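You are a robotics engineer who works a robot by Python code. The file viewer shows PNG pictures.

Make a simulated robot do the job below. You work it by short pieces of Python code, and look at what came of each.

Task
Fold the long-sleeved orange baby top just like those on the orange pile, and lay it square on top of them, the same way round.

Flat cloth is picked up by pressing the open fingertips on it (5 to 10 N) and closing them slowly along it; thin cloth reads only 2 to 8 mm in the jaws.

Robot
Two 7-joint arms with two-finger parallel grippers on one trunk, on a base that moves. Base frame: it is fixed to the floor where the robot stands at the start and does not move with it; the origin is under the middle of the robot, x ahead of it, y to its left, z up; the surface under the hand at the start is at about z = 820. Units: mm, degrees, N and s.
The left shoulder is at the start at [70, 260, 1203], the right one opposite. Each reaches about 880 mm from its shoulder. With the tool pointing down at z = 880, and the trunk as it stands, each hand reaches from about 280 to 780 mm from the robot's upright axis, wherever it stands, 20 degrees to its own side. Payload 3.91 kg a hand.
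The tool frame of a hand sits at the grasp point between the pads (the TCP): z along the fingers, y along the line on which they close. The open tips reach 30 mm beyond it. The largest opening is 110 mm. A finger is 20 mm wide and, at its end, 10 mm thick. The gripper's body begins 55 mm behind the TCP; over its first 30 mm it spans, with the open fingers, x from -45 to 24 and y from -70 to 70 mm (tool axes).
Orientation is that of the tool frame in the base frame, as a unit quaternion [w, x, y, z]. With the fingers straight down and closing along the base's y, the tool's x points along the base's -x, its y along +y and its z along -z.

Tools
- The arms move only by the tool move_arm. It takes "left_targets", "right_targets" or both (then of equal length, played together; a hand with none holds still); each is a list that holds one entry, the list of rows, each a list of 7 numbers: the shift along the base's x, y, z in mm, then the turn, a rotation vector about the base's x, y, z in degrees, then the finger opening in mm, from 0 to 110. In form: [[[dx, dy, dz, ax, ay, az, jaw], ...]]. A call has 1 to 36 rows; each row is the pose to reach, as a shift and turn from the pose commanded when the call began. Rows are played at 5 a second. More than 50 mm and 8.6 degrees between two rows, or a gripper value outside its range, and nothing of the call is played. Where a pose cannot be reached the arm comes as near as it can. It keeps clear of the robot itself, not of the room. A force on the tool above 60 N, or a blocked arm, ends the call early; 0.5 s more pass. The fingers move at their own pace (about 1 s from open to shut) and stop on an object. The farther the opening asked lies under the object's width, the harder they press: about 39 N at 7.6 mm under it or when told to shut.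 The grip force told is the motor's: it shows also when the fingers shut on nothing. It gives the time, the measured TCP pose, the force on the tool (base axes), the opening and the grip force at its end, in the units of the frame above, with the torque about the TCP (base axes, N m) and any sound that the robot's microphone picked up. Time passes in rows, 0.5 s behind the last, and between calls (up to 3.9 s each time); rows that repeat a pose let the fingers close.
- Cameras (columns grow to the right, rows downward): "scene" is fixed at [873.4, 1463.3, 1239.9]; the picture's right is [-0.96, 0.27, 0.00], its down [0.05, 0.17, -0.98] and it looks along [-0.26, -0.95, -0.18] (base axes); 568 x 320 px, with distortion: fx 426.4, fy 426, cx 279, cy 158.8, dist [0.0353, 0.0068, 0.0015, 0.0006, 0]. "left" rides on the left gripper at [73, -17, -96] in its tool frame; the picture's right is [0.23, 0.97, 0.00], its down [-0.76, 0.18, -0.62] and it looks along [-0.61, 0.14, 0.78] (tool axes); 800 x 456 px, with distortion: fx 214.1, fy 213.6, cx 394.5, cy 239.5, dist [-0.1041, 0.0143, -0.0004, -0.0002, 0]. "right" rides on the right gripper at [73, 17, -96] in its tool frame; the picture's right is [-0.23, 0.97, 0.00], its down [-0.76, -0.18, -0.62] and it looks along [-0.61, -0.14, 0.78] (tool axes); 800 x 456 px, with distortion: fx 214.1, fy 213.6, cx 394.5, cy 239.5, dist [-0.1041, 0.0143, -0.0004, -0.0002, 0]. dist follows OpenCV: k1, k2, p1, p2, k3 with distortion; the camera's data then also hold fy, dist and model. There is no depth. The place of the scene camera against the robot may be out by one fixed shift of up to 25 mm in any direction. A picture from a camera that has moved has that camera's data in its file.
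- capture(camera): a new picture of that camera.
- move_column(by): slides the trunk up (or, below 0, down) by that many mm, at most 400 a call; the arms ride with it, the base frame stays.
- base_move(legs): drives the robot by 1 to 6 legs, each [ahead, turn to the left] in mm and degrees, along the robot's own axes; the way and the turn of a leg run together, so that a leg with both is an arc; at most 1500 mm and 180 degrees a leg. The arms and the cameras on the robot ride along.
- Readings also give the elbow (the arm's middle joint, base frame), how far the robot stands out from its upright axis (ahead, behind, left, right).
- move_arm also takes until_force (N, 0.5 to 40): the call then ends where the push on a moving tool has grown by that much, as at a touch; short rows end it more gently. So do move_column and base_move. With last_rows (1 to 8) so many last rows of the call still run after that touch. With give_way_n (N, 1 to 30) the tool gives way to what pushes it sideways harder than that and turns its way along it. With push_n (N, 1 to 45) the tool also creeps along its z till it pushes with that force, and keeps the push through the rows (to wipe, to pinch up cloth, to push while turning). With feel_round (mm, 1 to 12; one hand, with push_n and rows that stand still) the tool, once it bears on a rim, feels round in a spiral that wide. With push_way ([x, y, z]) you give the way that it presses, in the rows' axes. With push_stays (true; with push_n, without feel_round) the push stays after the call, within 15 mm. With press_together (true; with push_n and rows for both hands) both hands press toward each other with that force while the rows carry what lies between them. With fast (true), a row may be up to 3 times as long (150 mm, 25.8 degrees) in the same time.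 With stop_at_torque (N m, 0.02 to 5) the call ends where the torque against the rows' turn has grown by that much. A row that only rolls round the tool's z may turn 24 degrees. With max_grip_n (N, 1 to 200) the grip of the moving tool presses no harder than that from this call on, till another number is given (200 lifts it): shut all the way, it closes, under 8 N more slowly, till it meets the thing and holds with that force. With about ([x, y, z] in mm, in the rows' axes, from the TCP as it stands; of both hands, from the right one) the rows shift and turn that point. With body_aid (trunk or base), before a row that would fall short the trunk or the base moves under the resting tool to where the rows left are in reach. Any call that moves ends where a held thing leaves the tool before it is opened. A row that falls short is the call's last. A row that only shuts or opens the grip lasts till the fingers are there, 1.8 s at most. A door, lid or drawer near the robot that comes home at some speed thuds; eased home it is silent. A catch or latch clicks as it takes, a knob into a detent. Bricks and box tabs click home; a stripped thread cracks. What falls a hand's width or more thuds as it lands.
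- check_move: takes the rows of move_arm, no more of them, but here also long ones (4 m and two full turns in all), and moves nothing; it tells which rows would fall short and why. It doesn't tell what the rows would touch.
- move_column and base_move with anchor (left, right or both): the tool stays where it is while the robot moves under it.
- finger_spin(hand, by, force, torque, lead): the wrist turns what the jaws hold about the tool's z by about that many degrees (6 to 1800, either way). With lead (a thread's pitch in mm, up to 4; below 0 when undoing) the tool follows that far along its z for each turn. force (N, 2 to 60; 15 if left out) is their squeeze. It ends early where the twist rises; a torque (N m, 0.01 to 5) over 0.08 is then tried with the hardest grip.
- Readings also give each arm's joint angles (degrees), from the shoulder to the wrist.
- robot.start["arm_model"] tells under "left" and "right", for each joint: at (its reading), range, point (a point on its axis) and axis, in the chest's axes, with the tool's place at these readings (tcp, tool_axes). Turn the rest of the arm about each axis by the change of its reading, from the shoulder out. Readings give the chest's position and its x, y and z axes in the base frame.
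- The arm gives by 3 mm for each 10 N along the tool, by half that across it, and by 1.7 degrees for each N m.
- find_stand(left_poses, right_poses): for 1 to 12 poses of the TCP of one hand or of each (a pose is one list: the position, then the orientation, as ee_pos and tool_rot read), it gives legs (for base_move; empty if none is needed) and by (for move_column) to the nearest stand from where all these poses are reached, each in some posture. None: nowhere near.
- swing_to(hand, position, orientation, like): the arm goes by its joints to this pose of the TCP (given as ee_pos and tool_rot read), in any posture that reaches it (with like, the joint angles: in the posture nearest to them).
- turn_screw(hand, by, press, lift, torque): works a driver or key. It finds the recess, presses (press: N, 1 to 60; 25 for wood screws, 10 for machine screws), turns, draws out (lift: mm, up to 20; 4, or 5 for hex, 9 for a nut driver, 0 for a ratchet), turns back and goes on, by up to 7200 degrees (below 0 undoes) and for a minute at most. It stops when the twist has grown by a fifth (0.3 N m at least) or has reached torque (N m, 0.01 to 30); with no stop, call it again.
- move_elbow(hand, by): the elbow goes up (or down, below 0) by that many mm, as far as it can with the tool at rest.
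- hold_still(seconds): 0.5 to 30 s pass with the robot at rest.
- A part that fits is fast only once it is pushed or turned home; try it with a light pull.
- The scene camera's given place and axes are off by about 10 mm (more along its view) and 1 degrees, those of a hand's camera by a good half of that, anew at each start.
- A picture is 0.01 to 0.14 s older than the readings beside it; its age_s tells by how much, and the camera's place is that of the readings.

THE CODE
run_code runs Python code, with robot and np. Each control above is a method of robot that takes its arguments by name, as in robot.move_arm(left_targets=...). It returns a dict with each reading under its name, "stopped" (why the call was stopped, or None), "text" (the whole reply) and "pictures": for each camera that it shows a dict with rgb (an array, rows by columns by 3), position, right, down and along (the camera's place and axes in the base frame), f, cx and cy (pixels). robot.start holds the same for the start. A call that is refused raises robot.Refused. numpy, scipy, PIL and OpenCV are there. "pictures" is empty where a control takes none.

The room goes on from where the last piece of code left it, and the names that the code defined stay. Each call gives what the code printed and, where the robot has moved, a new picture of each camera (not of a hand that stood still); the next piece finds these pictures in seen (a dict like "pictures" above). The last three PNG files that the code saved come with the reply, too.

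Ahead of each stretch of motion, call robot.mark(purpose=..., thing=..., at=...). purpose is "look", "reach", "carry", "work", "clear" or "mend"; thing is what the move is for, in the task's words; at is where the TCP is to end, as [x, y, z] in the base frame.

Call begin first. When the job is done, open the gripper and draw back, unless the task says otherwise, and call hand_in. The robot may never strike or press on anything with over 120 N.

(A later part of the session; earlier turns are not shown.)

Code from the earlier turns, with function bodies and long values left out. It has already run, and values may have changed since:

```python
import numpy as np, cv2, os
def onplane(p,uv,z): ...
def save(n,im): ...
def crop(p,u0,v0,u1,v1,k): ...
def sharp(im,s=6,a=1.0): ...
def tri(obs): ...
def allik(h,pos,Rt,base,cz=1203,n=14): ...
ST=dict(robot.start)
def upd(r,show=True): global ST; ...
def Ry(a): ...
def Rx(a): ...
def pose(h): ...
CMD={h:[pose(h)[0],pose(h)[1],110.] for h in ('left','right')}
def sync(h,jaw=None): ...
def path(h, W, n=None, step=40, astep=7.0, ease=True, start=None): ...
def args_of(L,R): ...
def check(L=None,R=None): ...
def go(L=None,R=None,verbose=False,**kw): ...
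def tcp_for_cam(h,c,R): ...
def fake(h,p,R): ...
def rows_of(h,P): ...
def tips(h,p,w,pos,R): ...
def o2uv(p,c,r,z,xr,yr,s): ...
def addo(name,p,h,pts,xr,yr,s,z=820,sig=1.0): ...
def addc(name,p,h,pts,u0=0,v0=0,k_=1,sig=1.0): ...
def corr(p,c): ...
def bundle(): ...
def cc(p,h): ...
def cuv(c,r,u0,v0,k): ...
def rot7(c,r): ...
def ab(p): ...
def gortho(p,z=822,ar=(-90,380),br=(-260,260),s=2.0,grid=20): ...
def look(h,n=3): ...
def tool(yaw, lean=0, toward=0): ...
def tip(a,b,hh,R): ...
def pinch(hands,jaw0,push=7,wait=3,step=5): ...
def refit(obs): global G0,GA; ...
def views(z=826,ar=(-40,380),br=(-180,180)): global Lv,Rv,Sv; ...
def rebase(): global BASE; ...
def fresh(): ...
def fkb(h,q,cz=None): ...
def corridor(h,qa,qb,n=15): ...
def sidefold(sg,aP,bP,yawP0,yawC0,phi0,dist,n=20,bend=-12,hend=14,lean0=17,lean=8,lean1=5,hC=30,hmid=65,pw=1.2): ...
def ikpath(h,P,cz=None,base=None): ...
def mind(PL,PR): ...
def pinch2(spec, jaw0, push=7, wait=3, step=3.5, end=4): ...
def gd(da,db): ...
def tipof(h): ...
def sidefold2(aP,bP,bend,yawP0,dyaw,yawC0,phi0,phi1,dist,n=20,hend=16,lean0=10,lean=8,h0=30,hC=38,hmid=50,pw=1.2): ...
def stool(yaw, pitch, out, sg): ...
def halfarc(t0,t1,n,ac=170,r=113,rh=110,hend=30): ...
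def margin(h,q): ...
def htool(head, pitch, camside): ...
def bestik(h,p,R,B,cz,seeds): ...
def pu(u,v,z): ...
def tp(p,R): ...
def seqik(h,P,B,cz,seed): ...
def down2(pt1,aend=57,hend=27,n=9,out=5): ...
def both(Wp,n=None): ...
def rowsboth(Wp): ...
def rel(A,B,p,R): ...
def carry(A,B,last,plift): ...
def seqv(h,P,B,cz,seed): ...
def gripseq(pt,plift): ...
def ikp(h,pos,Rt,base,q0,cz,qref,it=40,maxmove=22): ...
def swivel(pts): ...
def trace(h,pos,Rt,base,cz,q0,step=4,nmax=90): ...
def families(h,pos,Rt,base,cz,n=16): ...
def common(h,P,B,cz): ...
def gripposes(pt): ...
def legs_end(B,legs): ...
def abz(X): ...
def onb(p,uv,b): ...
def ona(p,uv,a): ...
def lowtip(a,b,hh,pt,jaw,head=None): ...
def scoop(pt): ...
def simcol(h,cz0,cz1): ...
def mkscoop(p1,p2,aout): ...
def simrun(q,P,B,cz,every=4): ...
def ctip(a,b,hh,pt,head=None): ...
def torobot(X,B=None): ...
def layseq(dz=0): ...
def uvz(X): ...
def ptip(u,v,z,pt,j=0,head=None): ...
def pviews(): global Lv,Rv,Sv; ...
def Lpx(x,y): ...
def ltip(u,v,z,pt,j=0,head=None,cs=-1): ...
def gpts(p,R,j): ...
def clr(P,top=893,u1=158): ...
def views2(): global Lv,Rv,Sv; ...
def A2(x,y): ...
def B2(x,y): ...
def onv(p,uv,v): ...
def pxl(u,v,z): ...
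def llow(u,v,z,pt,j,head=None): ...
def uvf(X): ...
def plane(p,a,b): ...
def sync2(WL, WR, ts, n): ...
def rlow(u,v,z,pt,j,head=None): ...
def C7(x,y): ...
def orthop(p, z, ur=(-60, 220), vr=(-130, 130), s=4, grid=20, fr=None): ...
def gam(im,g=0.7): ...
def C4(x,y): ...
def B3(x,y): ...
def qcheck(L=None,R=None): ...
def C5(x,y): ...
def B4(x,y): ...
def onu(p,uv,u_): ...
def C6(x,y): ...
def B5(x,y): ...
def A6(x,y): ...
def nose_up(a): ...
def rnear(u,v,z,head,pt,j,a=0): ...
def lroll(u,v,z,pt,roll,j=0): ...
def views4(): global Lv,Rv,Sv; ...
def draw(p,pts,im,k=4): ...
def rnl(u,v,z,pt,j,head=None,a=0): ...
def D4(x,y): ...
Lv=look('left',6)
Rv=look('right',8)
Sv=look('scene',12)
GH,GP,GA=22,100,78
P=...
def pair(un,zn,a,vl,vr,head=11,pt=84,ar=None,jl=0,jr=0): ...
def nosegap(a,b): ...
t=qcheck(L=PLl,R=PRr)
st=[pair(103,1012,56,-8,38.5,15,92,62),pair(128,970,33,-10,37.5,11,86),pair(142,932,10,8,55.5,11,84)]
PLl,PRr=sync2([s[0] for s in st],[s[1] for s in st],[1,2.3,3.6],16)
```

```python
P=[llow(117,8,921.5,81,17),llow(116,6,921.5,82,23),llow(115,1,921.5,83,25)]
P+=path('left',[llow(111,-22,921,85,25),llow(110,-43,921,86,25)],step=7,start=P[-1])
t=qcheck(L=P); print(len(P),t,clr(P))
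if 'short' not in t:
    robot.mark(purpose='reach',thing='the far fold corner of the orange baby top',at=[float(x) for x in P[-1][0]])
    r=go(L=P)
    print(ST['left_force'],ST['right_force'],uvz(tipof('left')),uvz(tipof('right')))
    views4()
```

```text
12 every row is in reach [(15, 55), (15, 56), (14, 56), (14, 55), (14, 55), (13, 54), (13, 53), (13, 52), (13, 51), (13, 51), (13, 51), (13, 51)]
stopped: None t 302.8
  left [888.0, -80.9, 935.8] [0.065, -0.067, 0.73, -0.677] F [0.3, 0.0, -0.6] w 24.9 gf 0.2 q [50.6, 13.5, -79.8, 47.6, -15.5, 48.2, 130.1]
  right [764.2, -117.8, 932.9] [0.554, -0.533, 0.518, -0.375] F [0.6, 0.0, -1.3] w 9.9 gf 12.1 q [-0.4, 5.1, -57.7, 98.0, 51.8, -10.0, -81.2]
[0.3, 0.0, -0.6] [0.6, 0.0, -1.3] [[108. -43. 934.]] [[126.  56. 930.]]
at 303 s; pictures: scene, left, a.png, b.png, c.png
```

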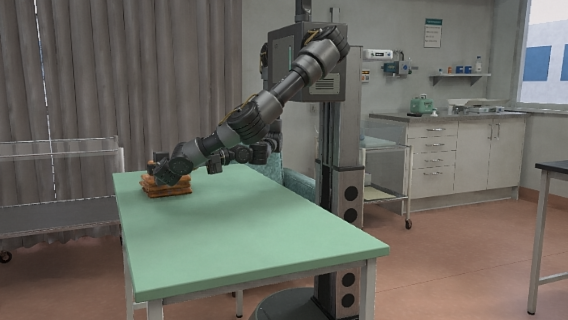

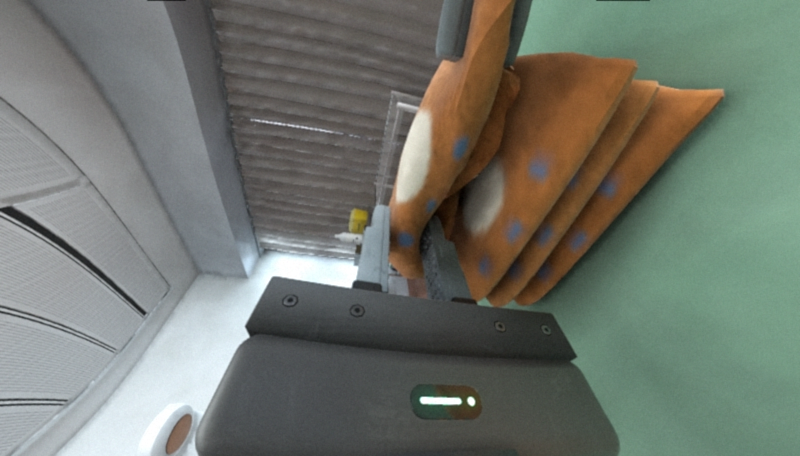

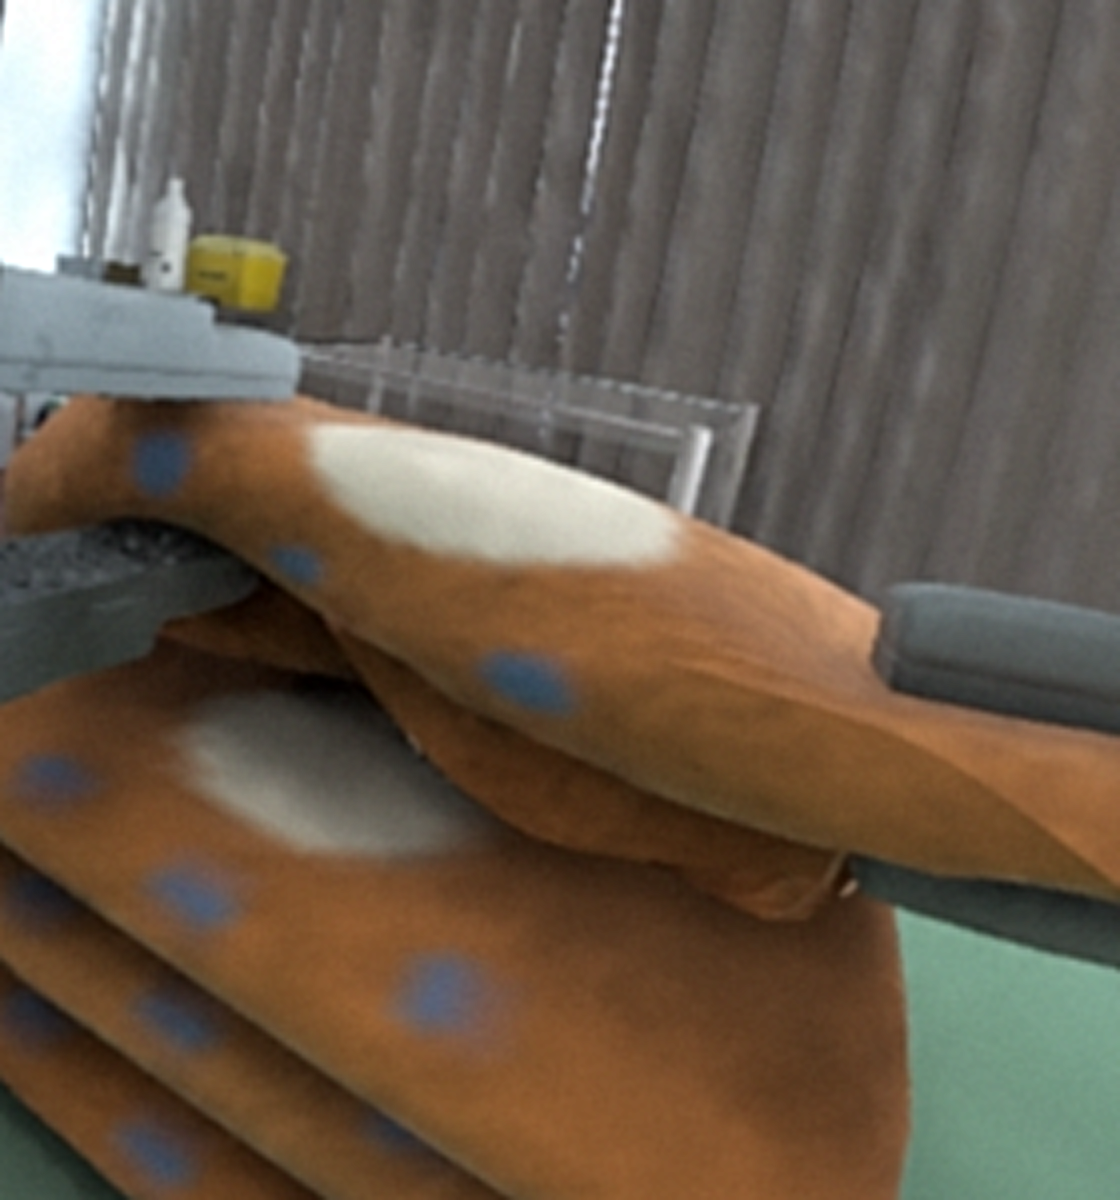

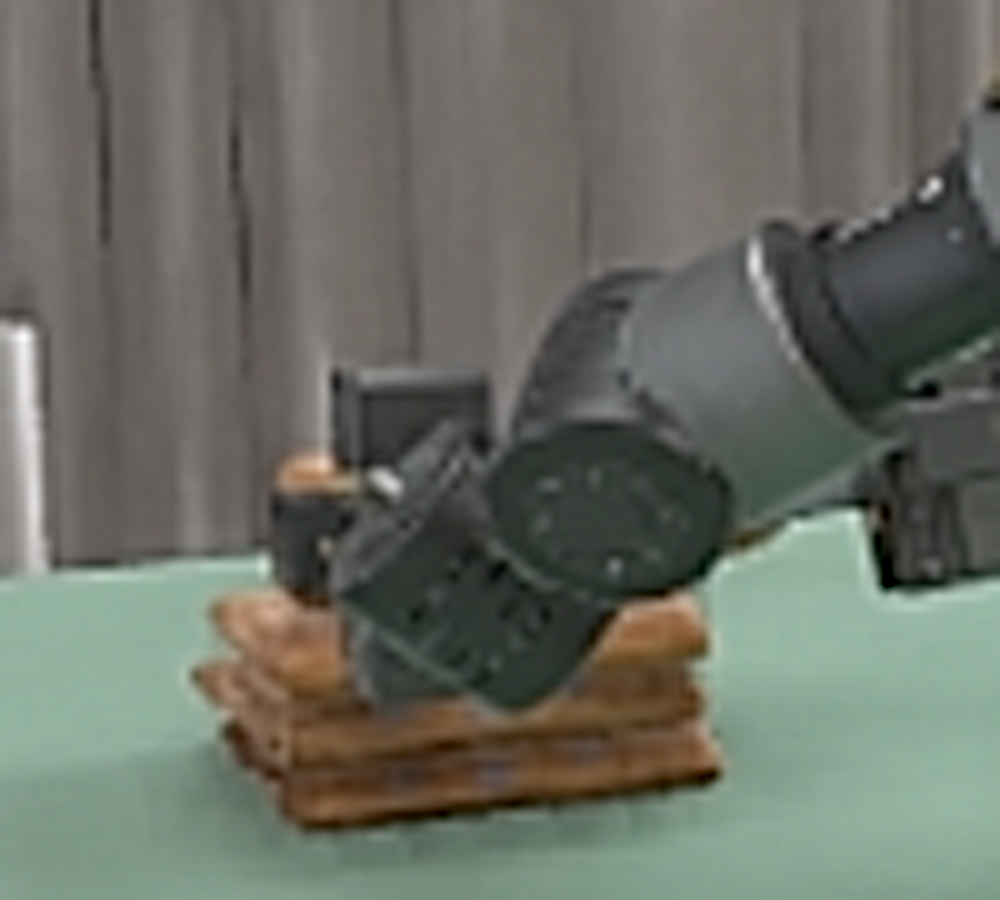

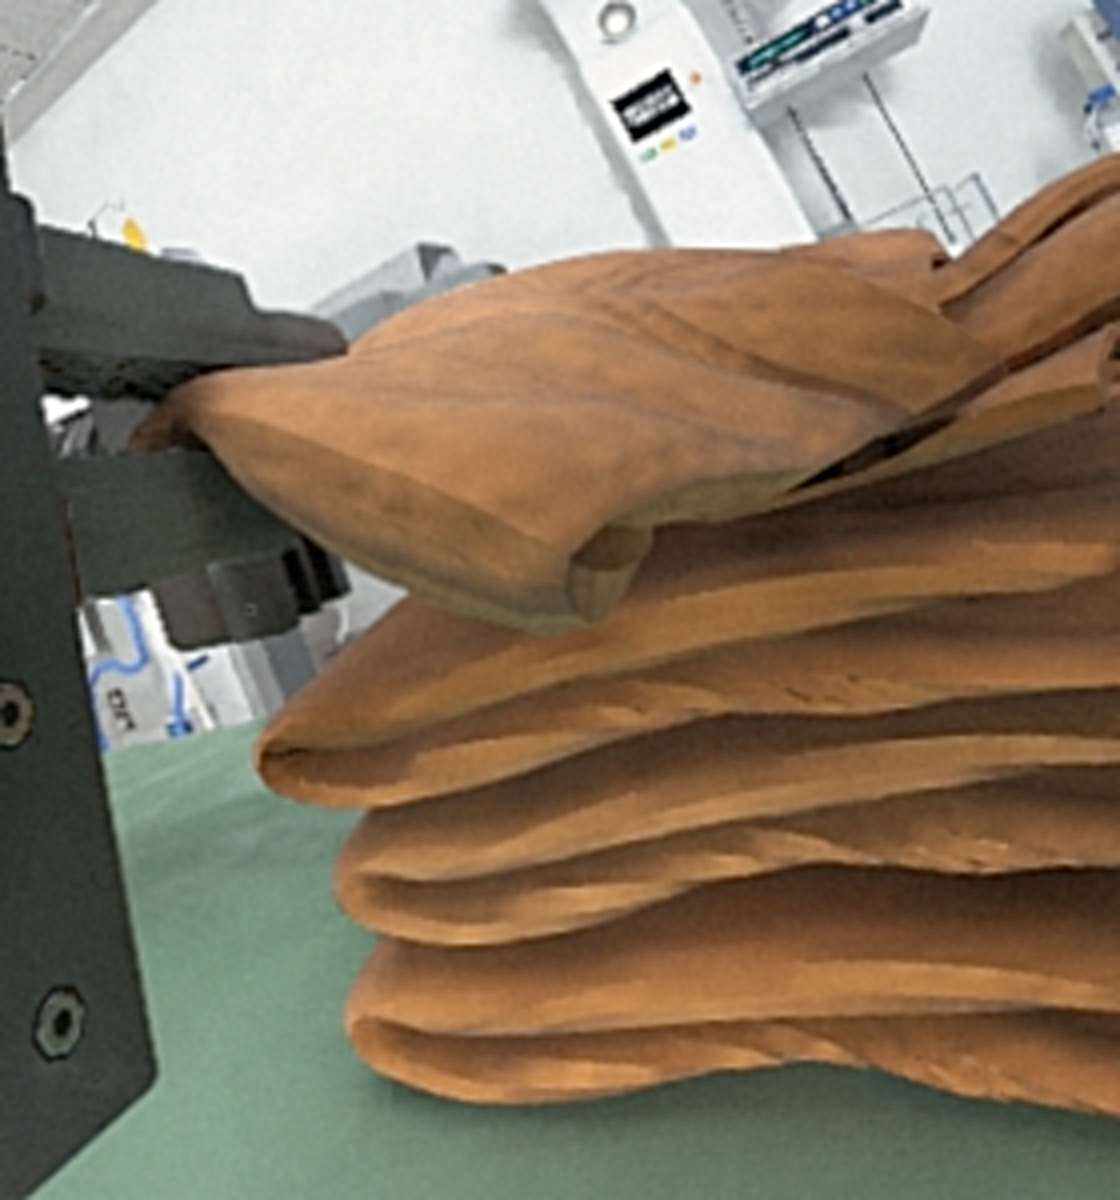

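```python
print('dots',onv(Lv,A2(160,462),-31),onv(Lv,A2(296,565),0),onv(Lv,A2(528,682),33),'corner',onv(Lv,A2(8,500),-62),onv(Lv,A2(8,500),-68))
P=[llow(108,-47,921,86,25),llow(107,-51,921,86,23),llow(107,-52,921,86,17),llow(107,-52,921,86,11)]
e=P[-1]; P+=[(e[0],e[1],0)]*3
robot.mark(purpose='reach',thing='the far fold corner of the orange baby top',at=[float(x) for x in P[-1][0]])
r=go(L=P,max_grip_n=14)
print(ST['left_force'],ST['right_force'],uvz(tipof('left')),uvz(tipof('right')))
views4()
```

```text
dots [144.0, -31.0, 941.0] [160.0, 0.0, 939.0] [208.0, 33.0, 957.0] corner [143.0, -62.0, 926.0] [137.0, -68.0, 924.0]
stopped: None t 304.9
  left [896.9, -81.9, 928.5] [0.063, -0.068, 0.729, -0.678] F [-0.4, 0.0, -0.4] w 9.3 gf 16.1 q [51.3, 10.4, -80.7, 40.7, -15.3, 52.3, 129.9]
  right [764.4, -117.9, 932.8] [0.554, -0.533, 0.518, -0.375] F [1.4, 0.2, -1.4] w 9.9 gf 11.8 q [-0.4, 5.1, -57.7, 98.0, 51.8, -10.0, -81.2]
[-0.4, 0.0, -0.4] [1.4, 0.2, -1.4] [[106. -52. 926.]] [[126.  55. 930.]]
at 305 s; pictures: scene, left, a.png, b.png, c.png
```

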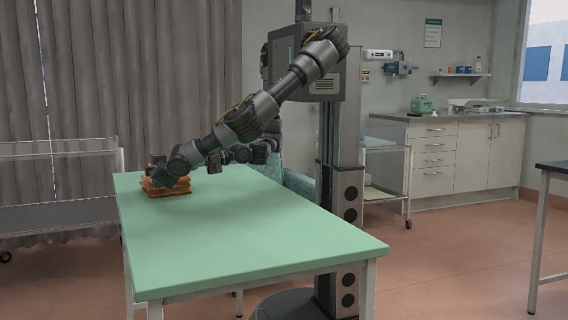

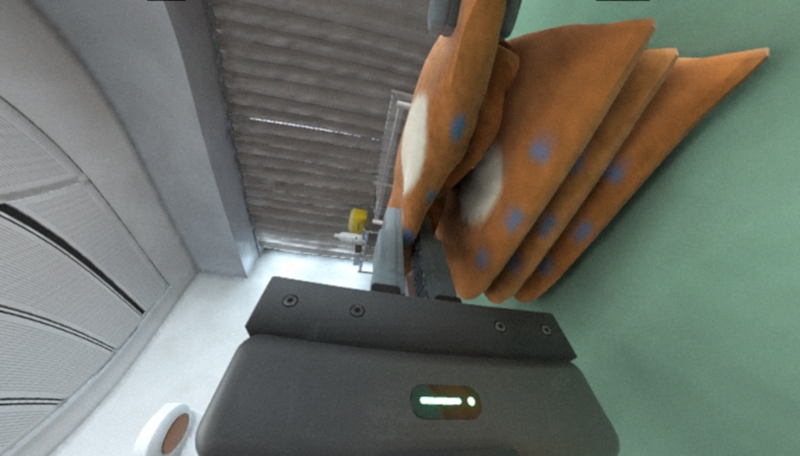

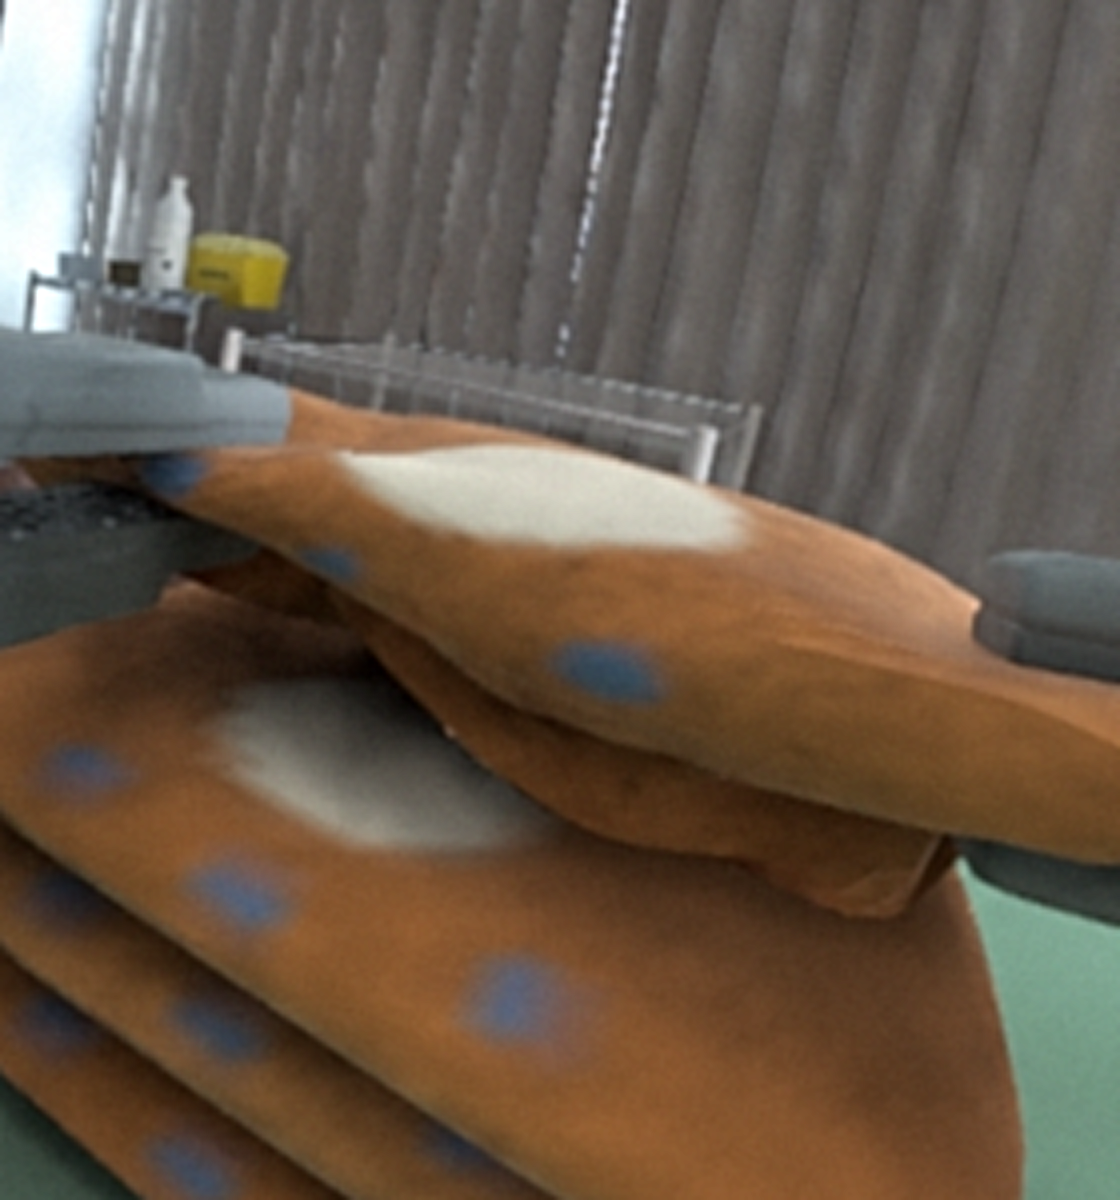

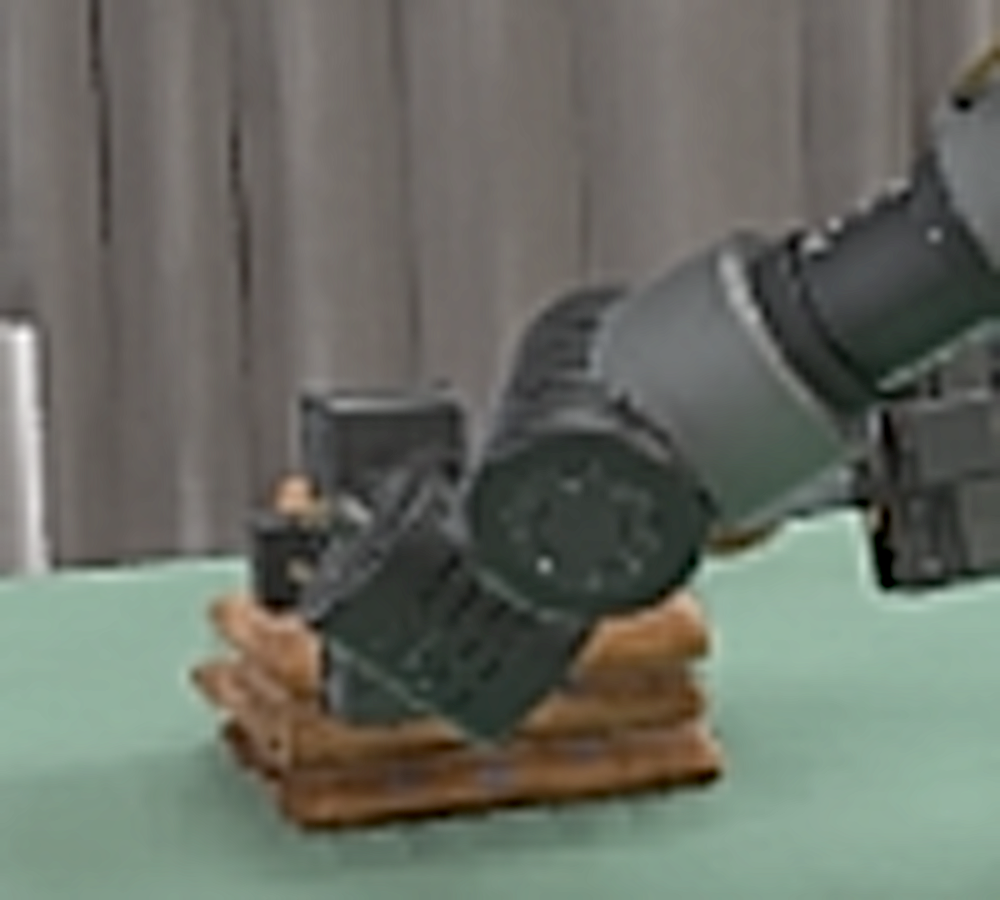

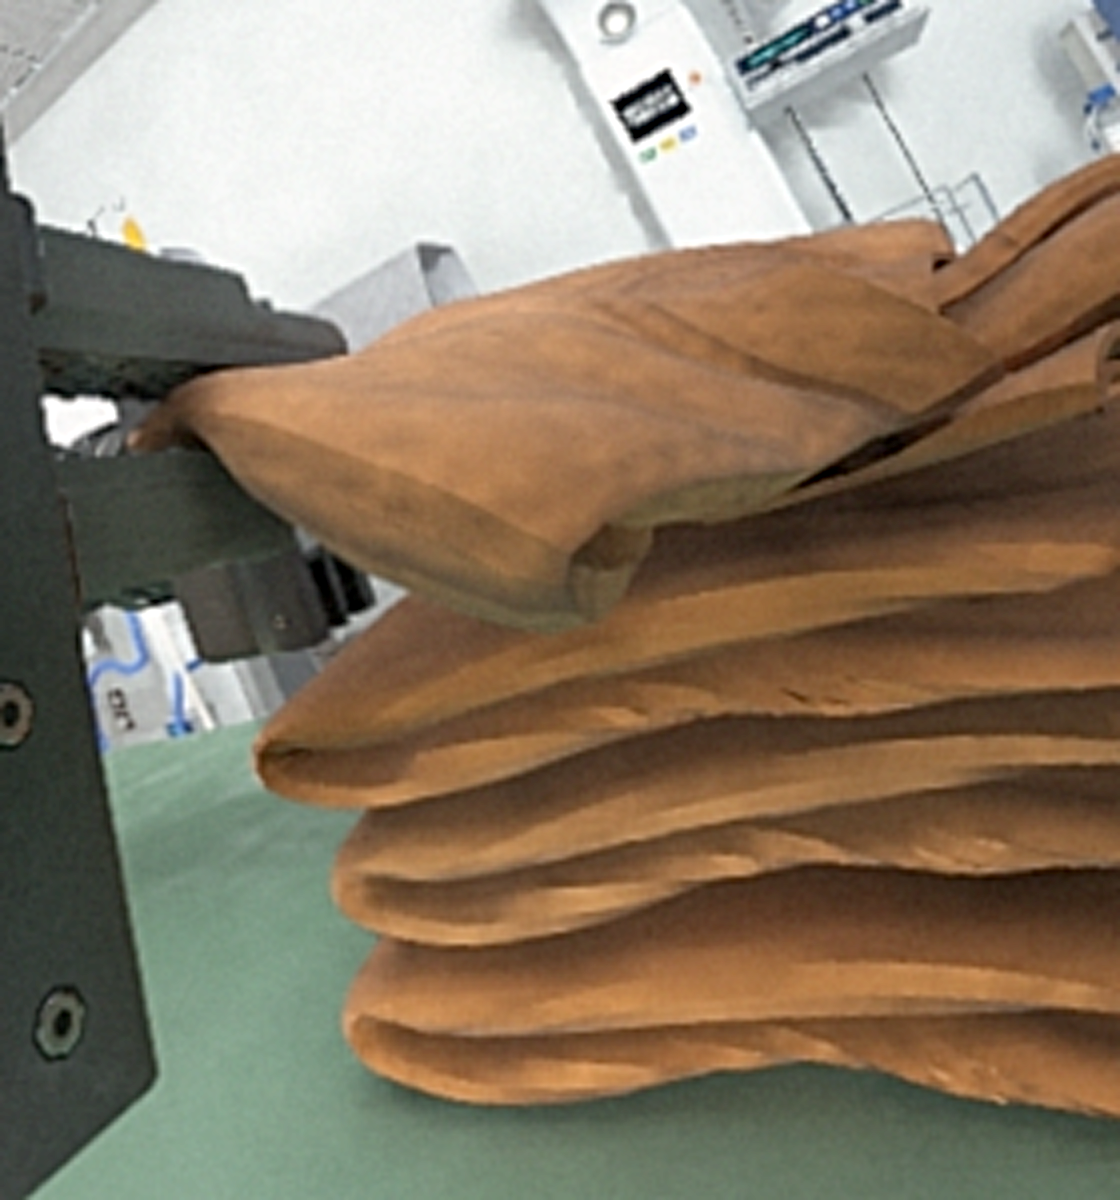

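```python
def pair(un,zn,a,vl,head=11,pt=86,span=107,dl=31,jl=0,jr=0):
    e=np.array([np.cos(np.radians(a)),np.sin(np.radians(a))])
    l=np.array([un,zn])-dl*e; r_=np.array([un,zn])-15*e
    return ltip(l[0],vl,l[1],90-a,jl), rnear(r_[0],vl+span,r_[1],head,pt,jr,a)
st=[pair(128,975,28,-56,dl=34),pair(92,1035,52,-60),pair(45,1083,70,-62,pt=88)]
PLl,PRr=sync2([s[0] for s in st],[s[1] for s in st],[1,2.4,3.8],18)
def span(a,b):
    A=a[0]+a[1].apply([10,0,14]); B=b[0]+b[1].apply([0,0,30]); return round(float(np.linalg.norm(A-B)),1)
print(span(CMD['left'],CMD['right']),[span(a,b) for a,b in zip(PLl,PRr)])
t=qcheck(L=PLl,R=PRr); print(t)
if 'short' not in t:
    robot.mark(purpose='mend',thing='the folded orange baby top',at=[float(x) for x in PLl[-1][0]])
    r=go(L=PLl,R=PRr)
    print(ST['left_force'],ST['right_force'],uvz(tipof('left')),uvz(tipof('right')),ST['right_elbow'])
    views4()
    save('b.png',gam(sharp(crop(Sv,120,105,220,205,10),9,0.8),0.8))
    save('c.png',gam(cv2.rotate(sharp(crop(Rv,270,0,540,280,4),5,0.6),cv2.ROTATE_180),0.85))
```

```text
97.6 [97.6, 97.5, 97.4, 97.2, 97.1, 97.0, 97.0, 97.0, 97.0, 97.0, 97.0, 97.0, 97.0, 97.0, 97.0, 97.0, 97.0, 97.0]
every row is in reach
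stopped: None t 309.0
  left [924.3, -170.2, 1082.8] [0.016, -0.092, 0.981, -0.173] F [-0.1, -0.1, -0.9] w 9.0 gf 15.0 q [92.1, -16.5, -102.4, 34.7, -66.3, 22.1, 152.0]
  right [791.1, -201.6, 1069.7] [0.699, -0.203, 0.684, -0.045] F [1.5, -0.4, -1.3] w 9.6 gf 11.5 q [-0.7, 12.9, -45.6, 125.3, 43.7, -25.7, -31.0]
[-0.1, -0.1, -0.9] [1.5, -0.4, -1.3] [[  34.  -62. 1055.]] [[  39.   45. 1069.]] [407.0, -435.0, 970.0]
at 310 s; pictures: scene, right, left, a.png, b.png, c.png
```

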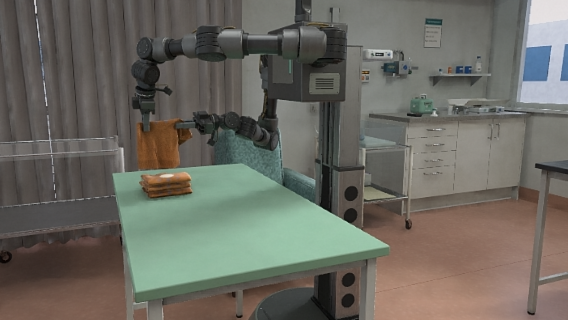

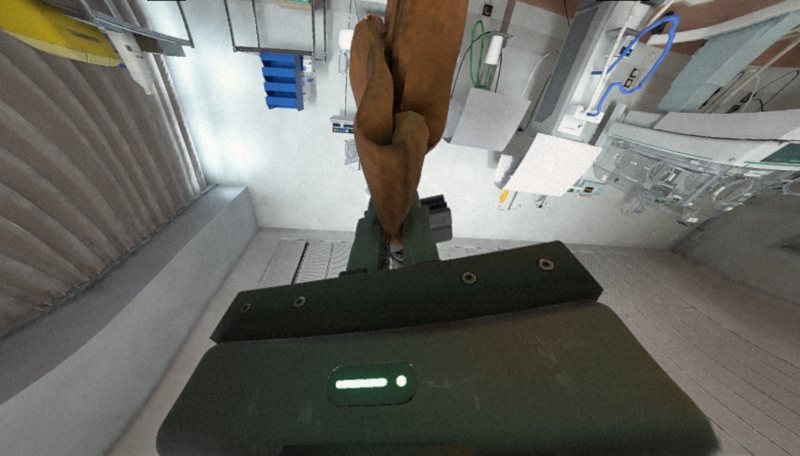

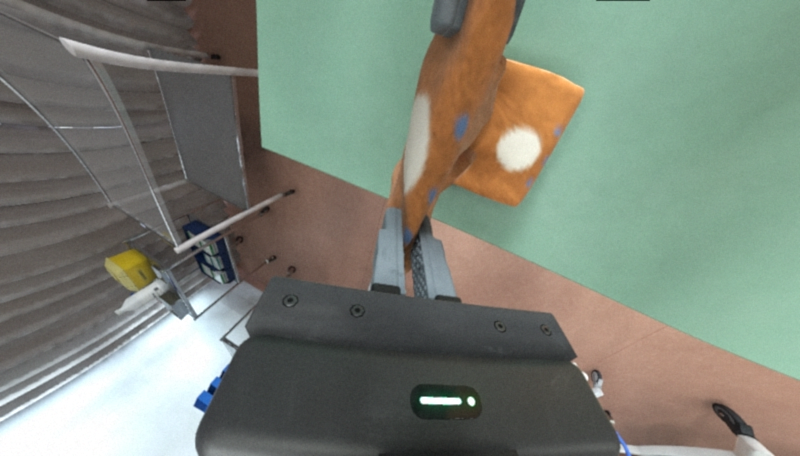

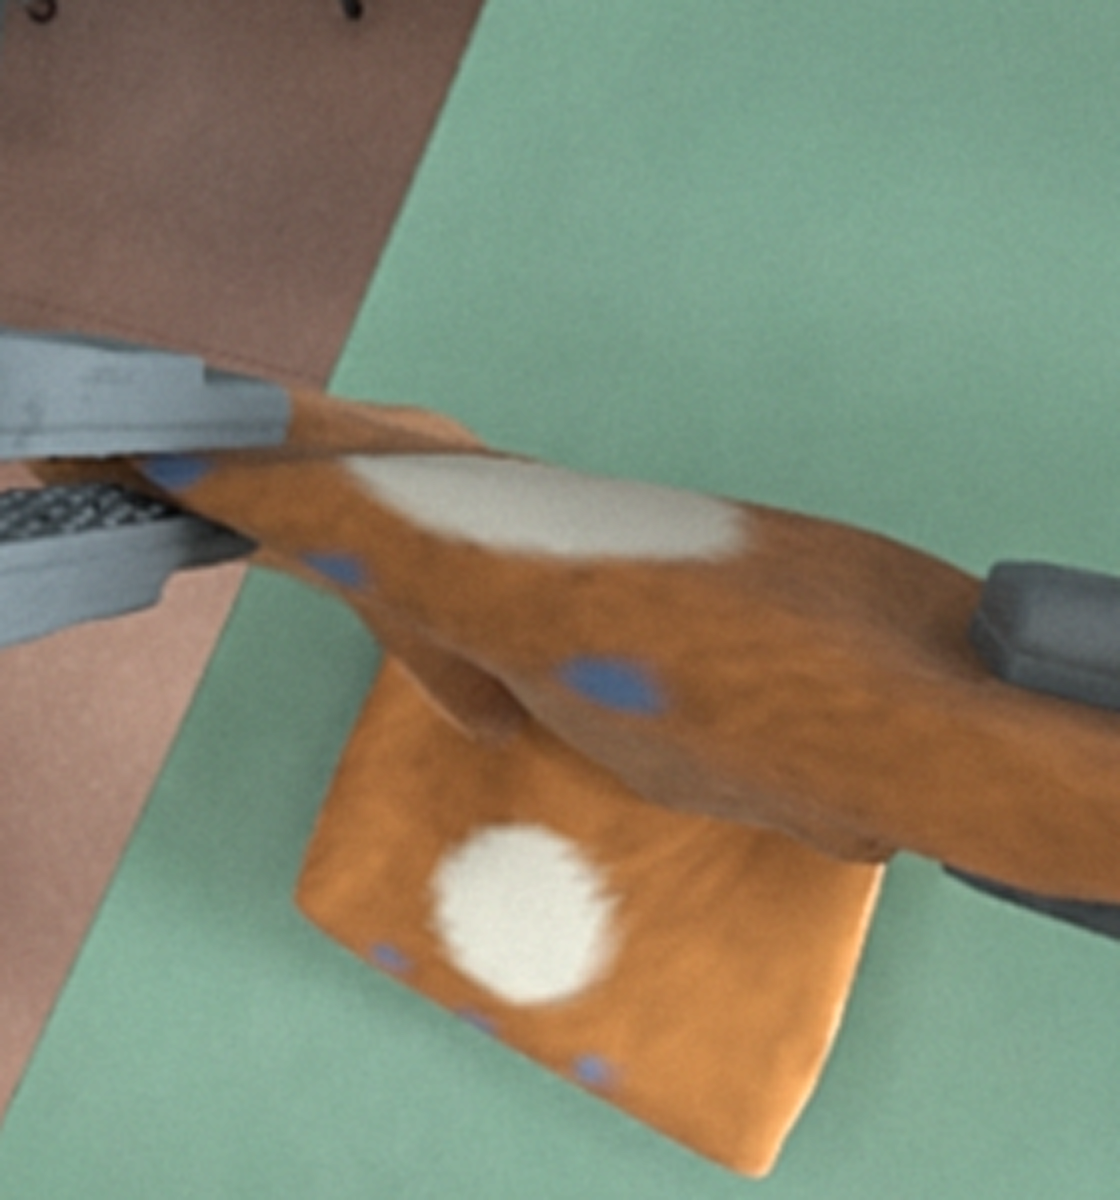

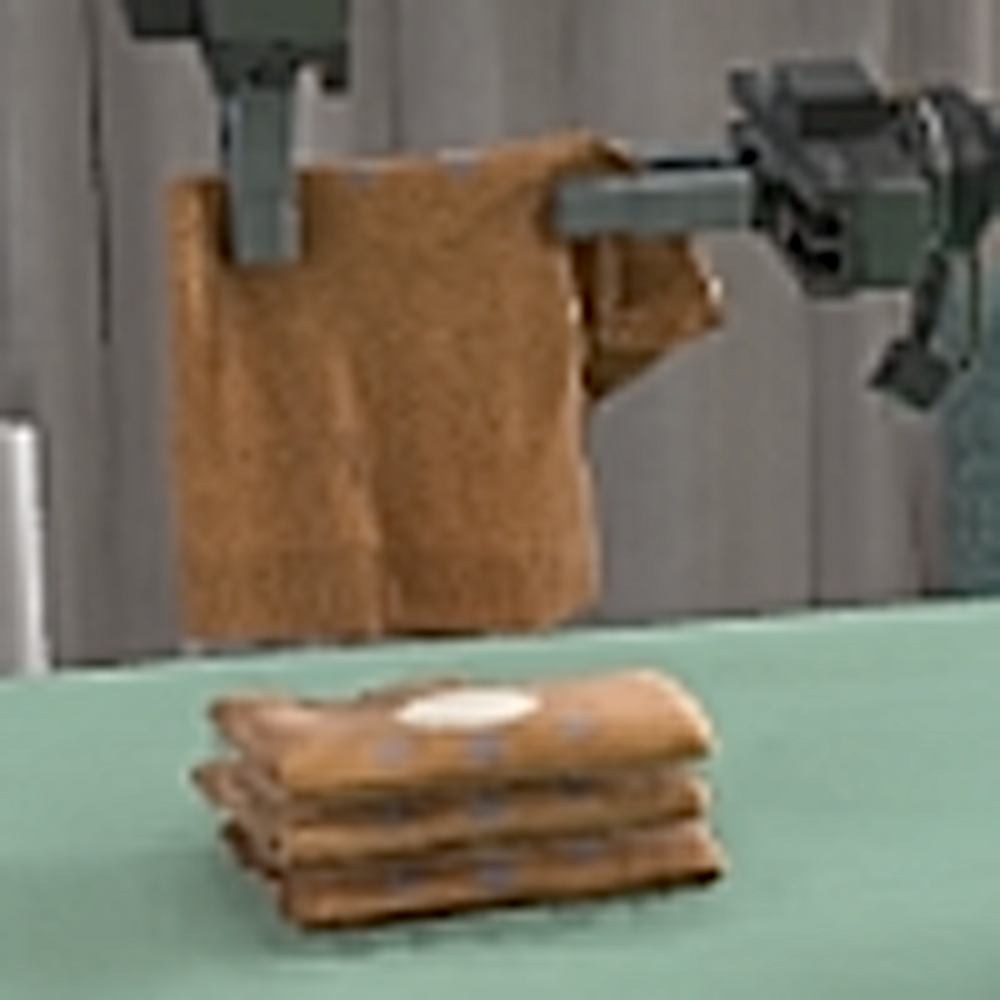

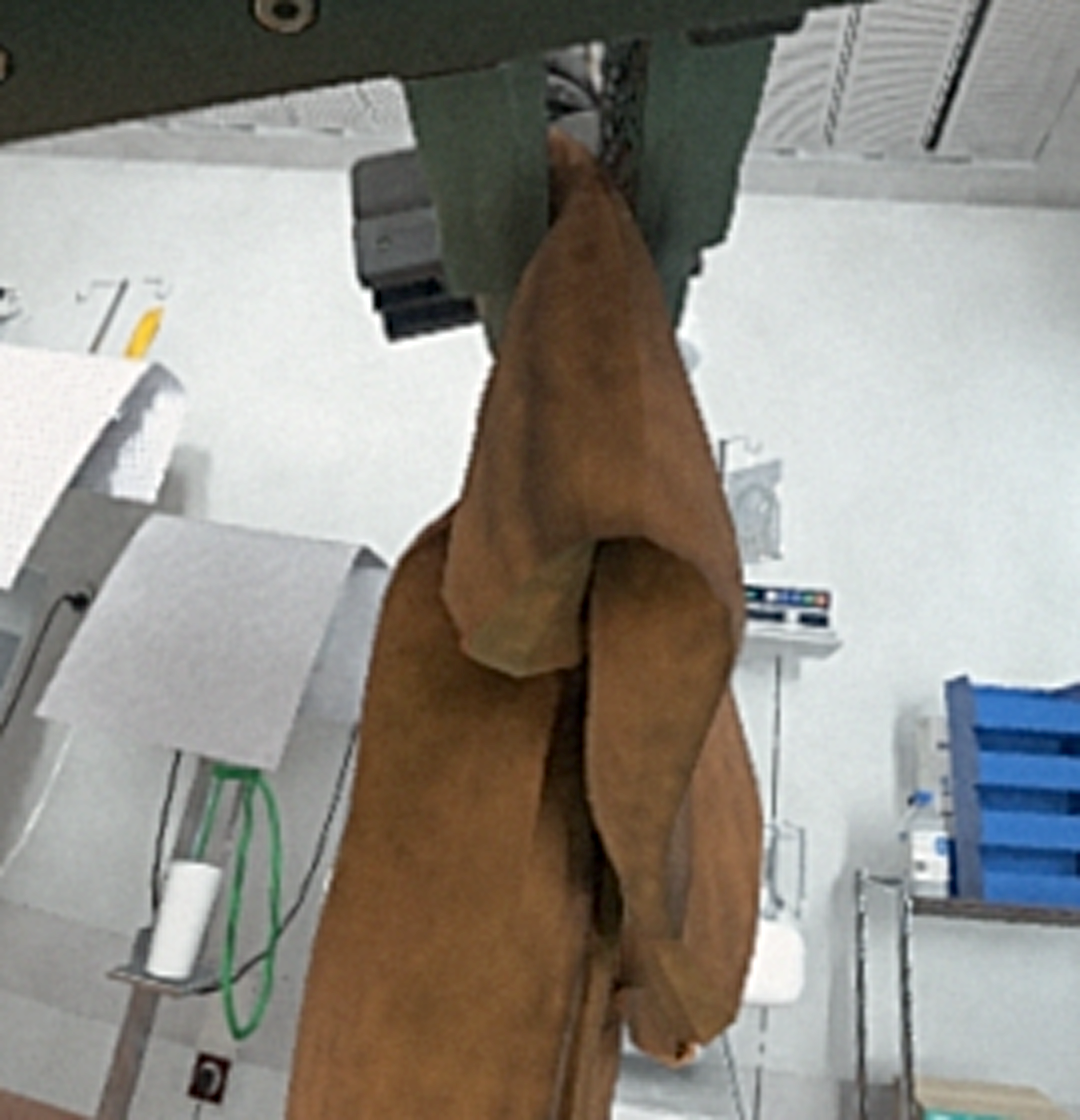

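```python
for nm,b in (('far top',(170,182)),('apex',(582,135)),('mid dot',(365,178)),('near dot',(458,160))): print(nm,onu(Sv,B4(*b),45))
for nm,b in (('far hem',(187,640)),('near hem',(598,595)),('hem mid',(385,632))): print(nm,onu(Sv,B4(*b),22))
print('shoulder',onu(Sv,B4(720,320),35),'collar tip',onu(Sv,B4(590,400),15))
st=[pair(12,1082,70,-52,pt=88),pair(14,1052,70,-50,pt=88),pair(70,1036,55,-50),pair(124,992,38,-50),pair(153,948,24,-50,pt=85),pair(168,922,13,-50,pt=84)]
ts=np.cumsum([1.5,1.3,2.4,2.8,2.3,1.6])
PLl,PRr=sync2([s[0] for s in st],[s[1] for s in st],ts,30)
print([span(a,b) for a,b in zip(PLl,PRr)][::3])
t=qcheck(L=PLl,R=PRr); print(t,clr([(p,R,10) for p,R,j in PRr])[-8:],clr([(p,R,10) for p,R,j in PLl])[-8:])
```

```text
far top [45.0, -58.0, 1076.0]
apex [45.0, 95.0, 1088.0]
mid dot [45.0, 12.0, 1075.0]
near dot [45.0, 47.0, 1080.0]
far hem [22.0, -57.0, 900.0]
near hem [22.0, 100.0, 904.0]
hem mid [22.0, 17.0, 896.0]
shoulder [35.0, 149.0, 1012.0] collar tip [15.0, 102.0, 981.0]
[97.0, 97.0, 97.0, 97.0, 97.0, 97.0, 97.0, 97.0, 97.0, 97.0]
every row is in reach [(33, 63), (25, 54), (18, 48), (13, 43), (9, 39), (6, 37), (5, 36), (4, 35)] [(35, 97), (27, 84), (21, 72), (16, 63), (11, 56), (9, 51), (8, 48), (7, 47)]
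at 310 s; pictures: scene
```

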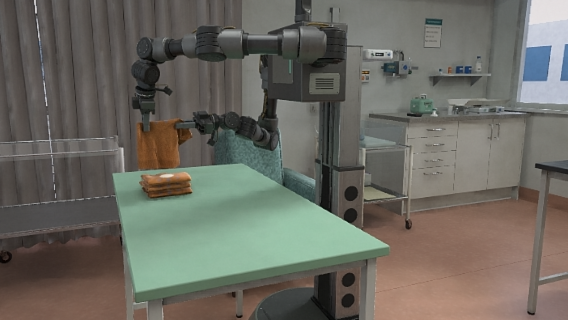

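```python
def B6(x,y): return cuv(x,y,120,105,10)
for nm,b,u_ in (('far top',(170,182),45),('apex',(582,135),45),('mid dot',(365,178),45),('far hem',(187,640),22),('near hem',(598,595),22)): print(nm,onu(Sv,B6(*b),u_))
for nm,a,b in (('dot far',(388,957),(392,749)),('dot mid',(478,1020),(484,747)),('dot near',(592,1068),(573,724)),('patch',(522,915),(467,708)),('near fold corner',(765,1175),(713,745))):
    X,e=tri([(Lv,A2(*a)),(Sv,B6(*b))]); print(nm,uvz(X),e)
print(uvz(onplane(Lv,[A2(297,903),A2(765,1175)],878)).tolist(),uvz(onplane(Lv,[A2(882,862)],884)).tolist())
```

```text
far top [45.0, -93.0, 1078.0]
apex [45.0, 57.0, 1089.0]
mid dot [45.0, -24.0, 1076.0]
far hem [22.0, -93.0, 904.0]
near hem [22.0, 61.0, 907.0]
dot far [[147. -44. 883.]] [array([ 0. , -0.1]), array([-0.,  0.])]
dot mid [[150. -12. 881.]] [array([ 0., -0.]), array([-0.,  0.])]
dot near [[145.  21. 885.]] [array([-0.,  0.]), array([0., 0.])]
patch [[114. -10. 888.]] [array([-0., -0.]), array([-0.,  0.])]
near fold corner [[152.  70. 874.]] [array([ 0. , -0.1]), array([-0.,  0.])]
[[148.0, -80.0, 878.0], [150.0, 69.0, 878.0]] [[61.0, 71.0, 884.0]]
at 310 s; pictures: none, as the robot has not moved
```

```python
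st=[pair(10,1084,70,-47,pt=88),pair(12,1056,70,-45,pt=88),pair(68,1038,55,-45),pair(122,994,38,-47)]
ts=np.cumsum([1.6,1.3,2.4,2.8])
PLl,PRr=sync2([s[0] for s in st],[s[1] for s in st],ts,24)
t=qcheck(L=PLl,R=PRr); print(t)
if 'short' not in t:
    robot.mark(purpose='carry',thing='the folded orange baby top',at=[float(x) for x in PLl[-1][0]])
    r=go(L=PLl,R=PRr)
    print(ST['left_force'],ST['right_force'],uvz(tipof('left')),uvz(tipof('right')),ST['right_elbow'])
    views4()
    save('a.png',cv2.rotate(sharp(crop(Lv,290,0,590,280,4),5,0.6),cv2.ROTATE_90_CLOCKWISE))
    save('c.png',gam(cv2.rotate(sharp(crop(Rv,270,0,540,280,4),5,0.6),cv2.ROTATE_180),0.85))
```

```text
every row is in reach
stopped: None t 315.4
  left [895.0, -97.5, 994.0] [0.041, -0.085, 0.896, -0.433] F [0.1, -0.4, -0.8] w 9.0 gf 15.6 q [69.1, 16.1, -86.8, 70.1, -37.8, 12.3, 145.0]
  right [762.8, -135.8, 986.9] [0.649, -0.392, 0.611, -0.229] F [1.2, -0.3, -1.5] w 9.6 gf 10.8 q [-3.2, 6.8, -53.1, 109.6, 46.9, -12.7, -60.0]
[0.1, -0.4, -0.8] [1.2, -0.3, -1.5] [[ 97. -47. 975.]] [[110.  60. 985.]] [383.0, -395.0, 965.0]
at 316 s; pictures: scene, right, left, b.png, a.png, c.png
```

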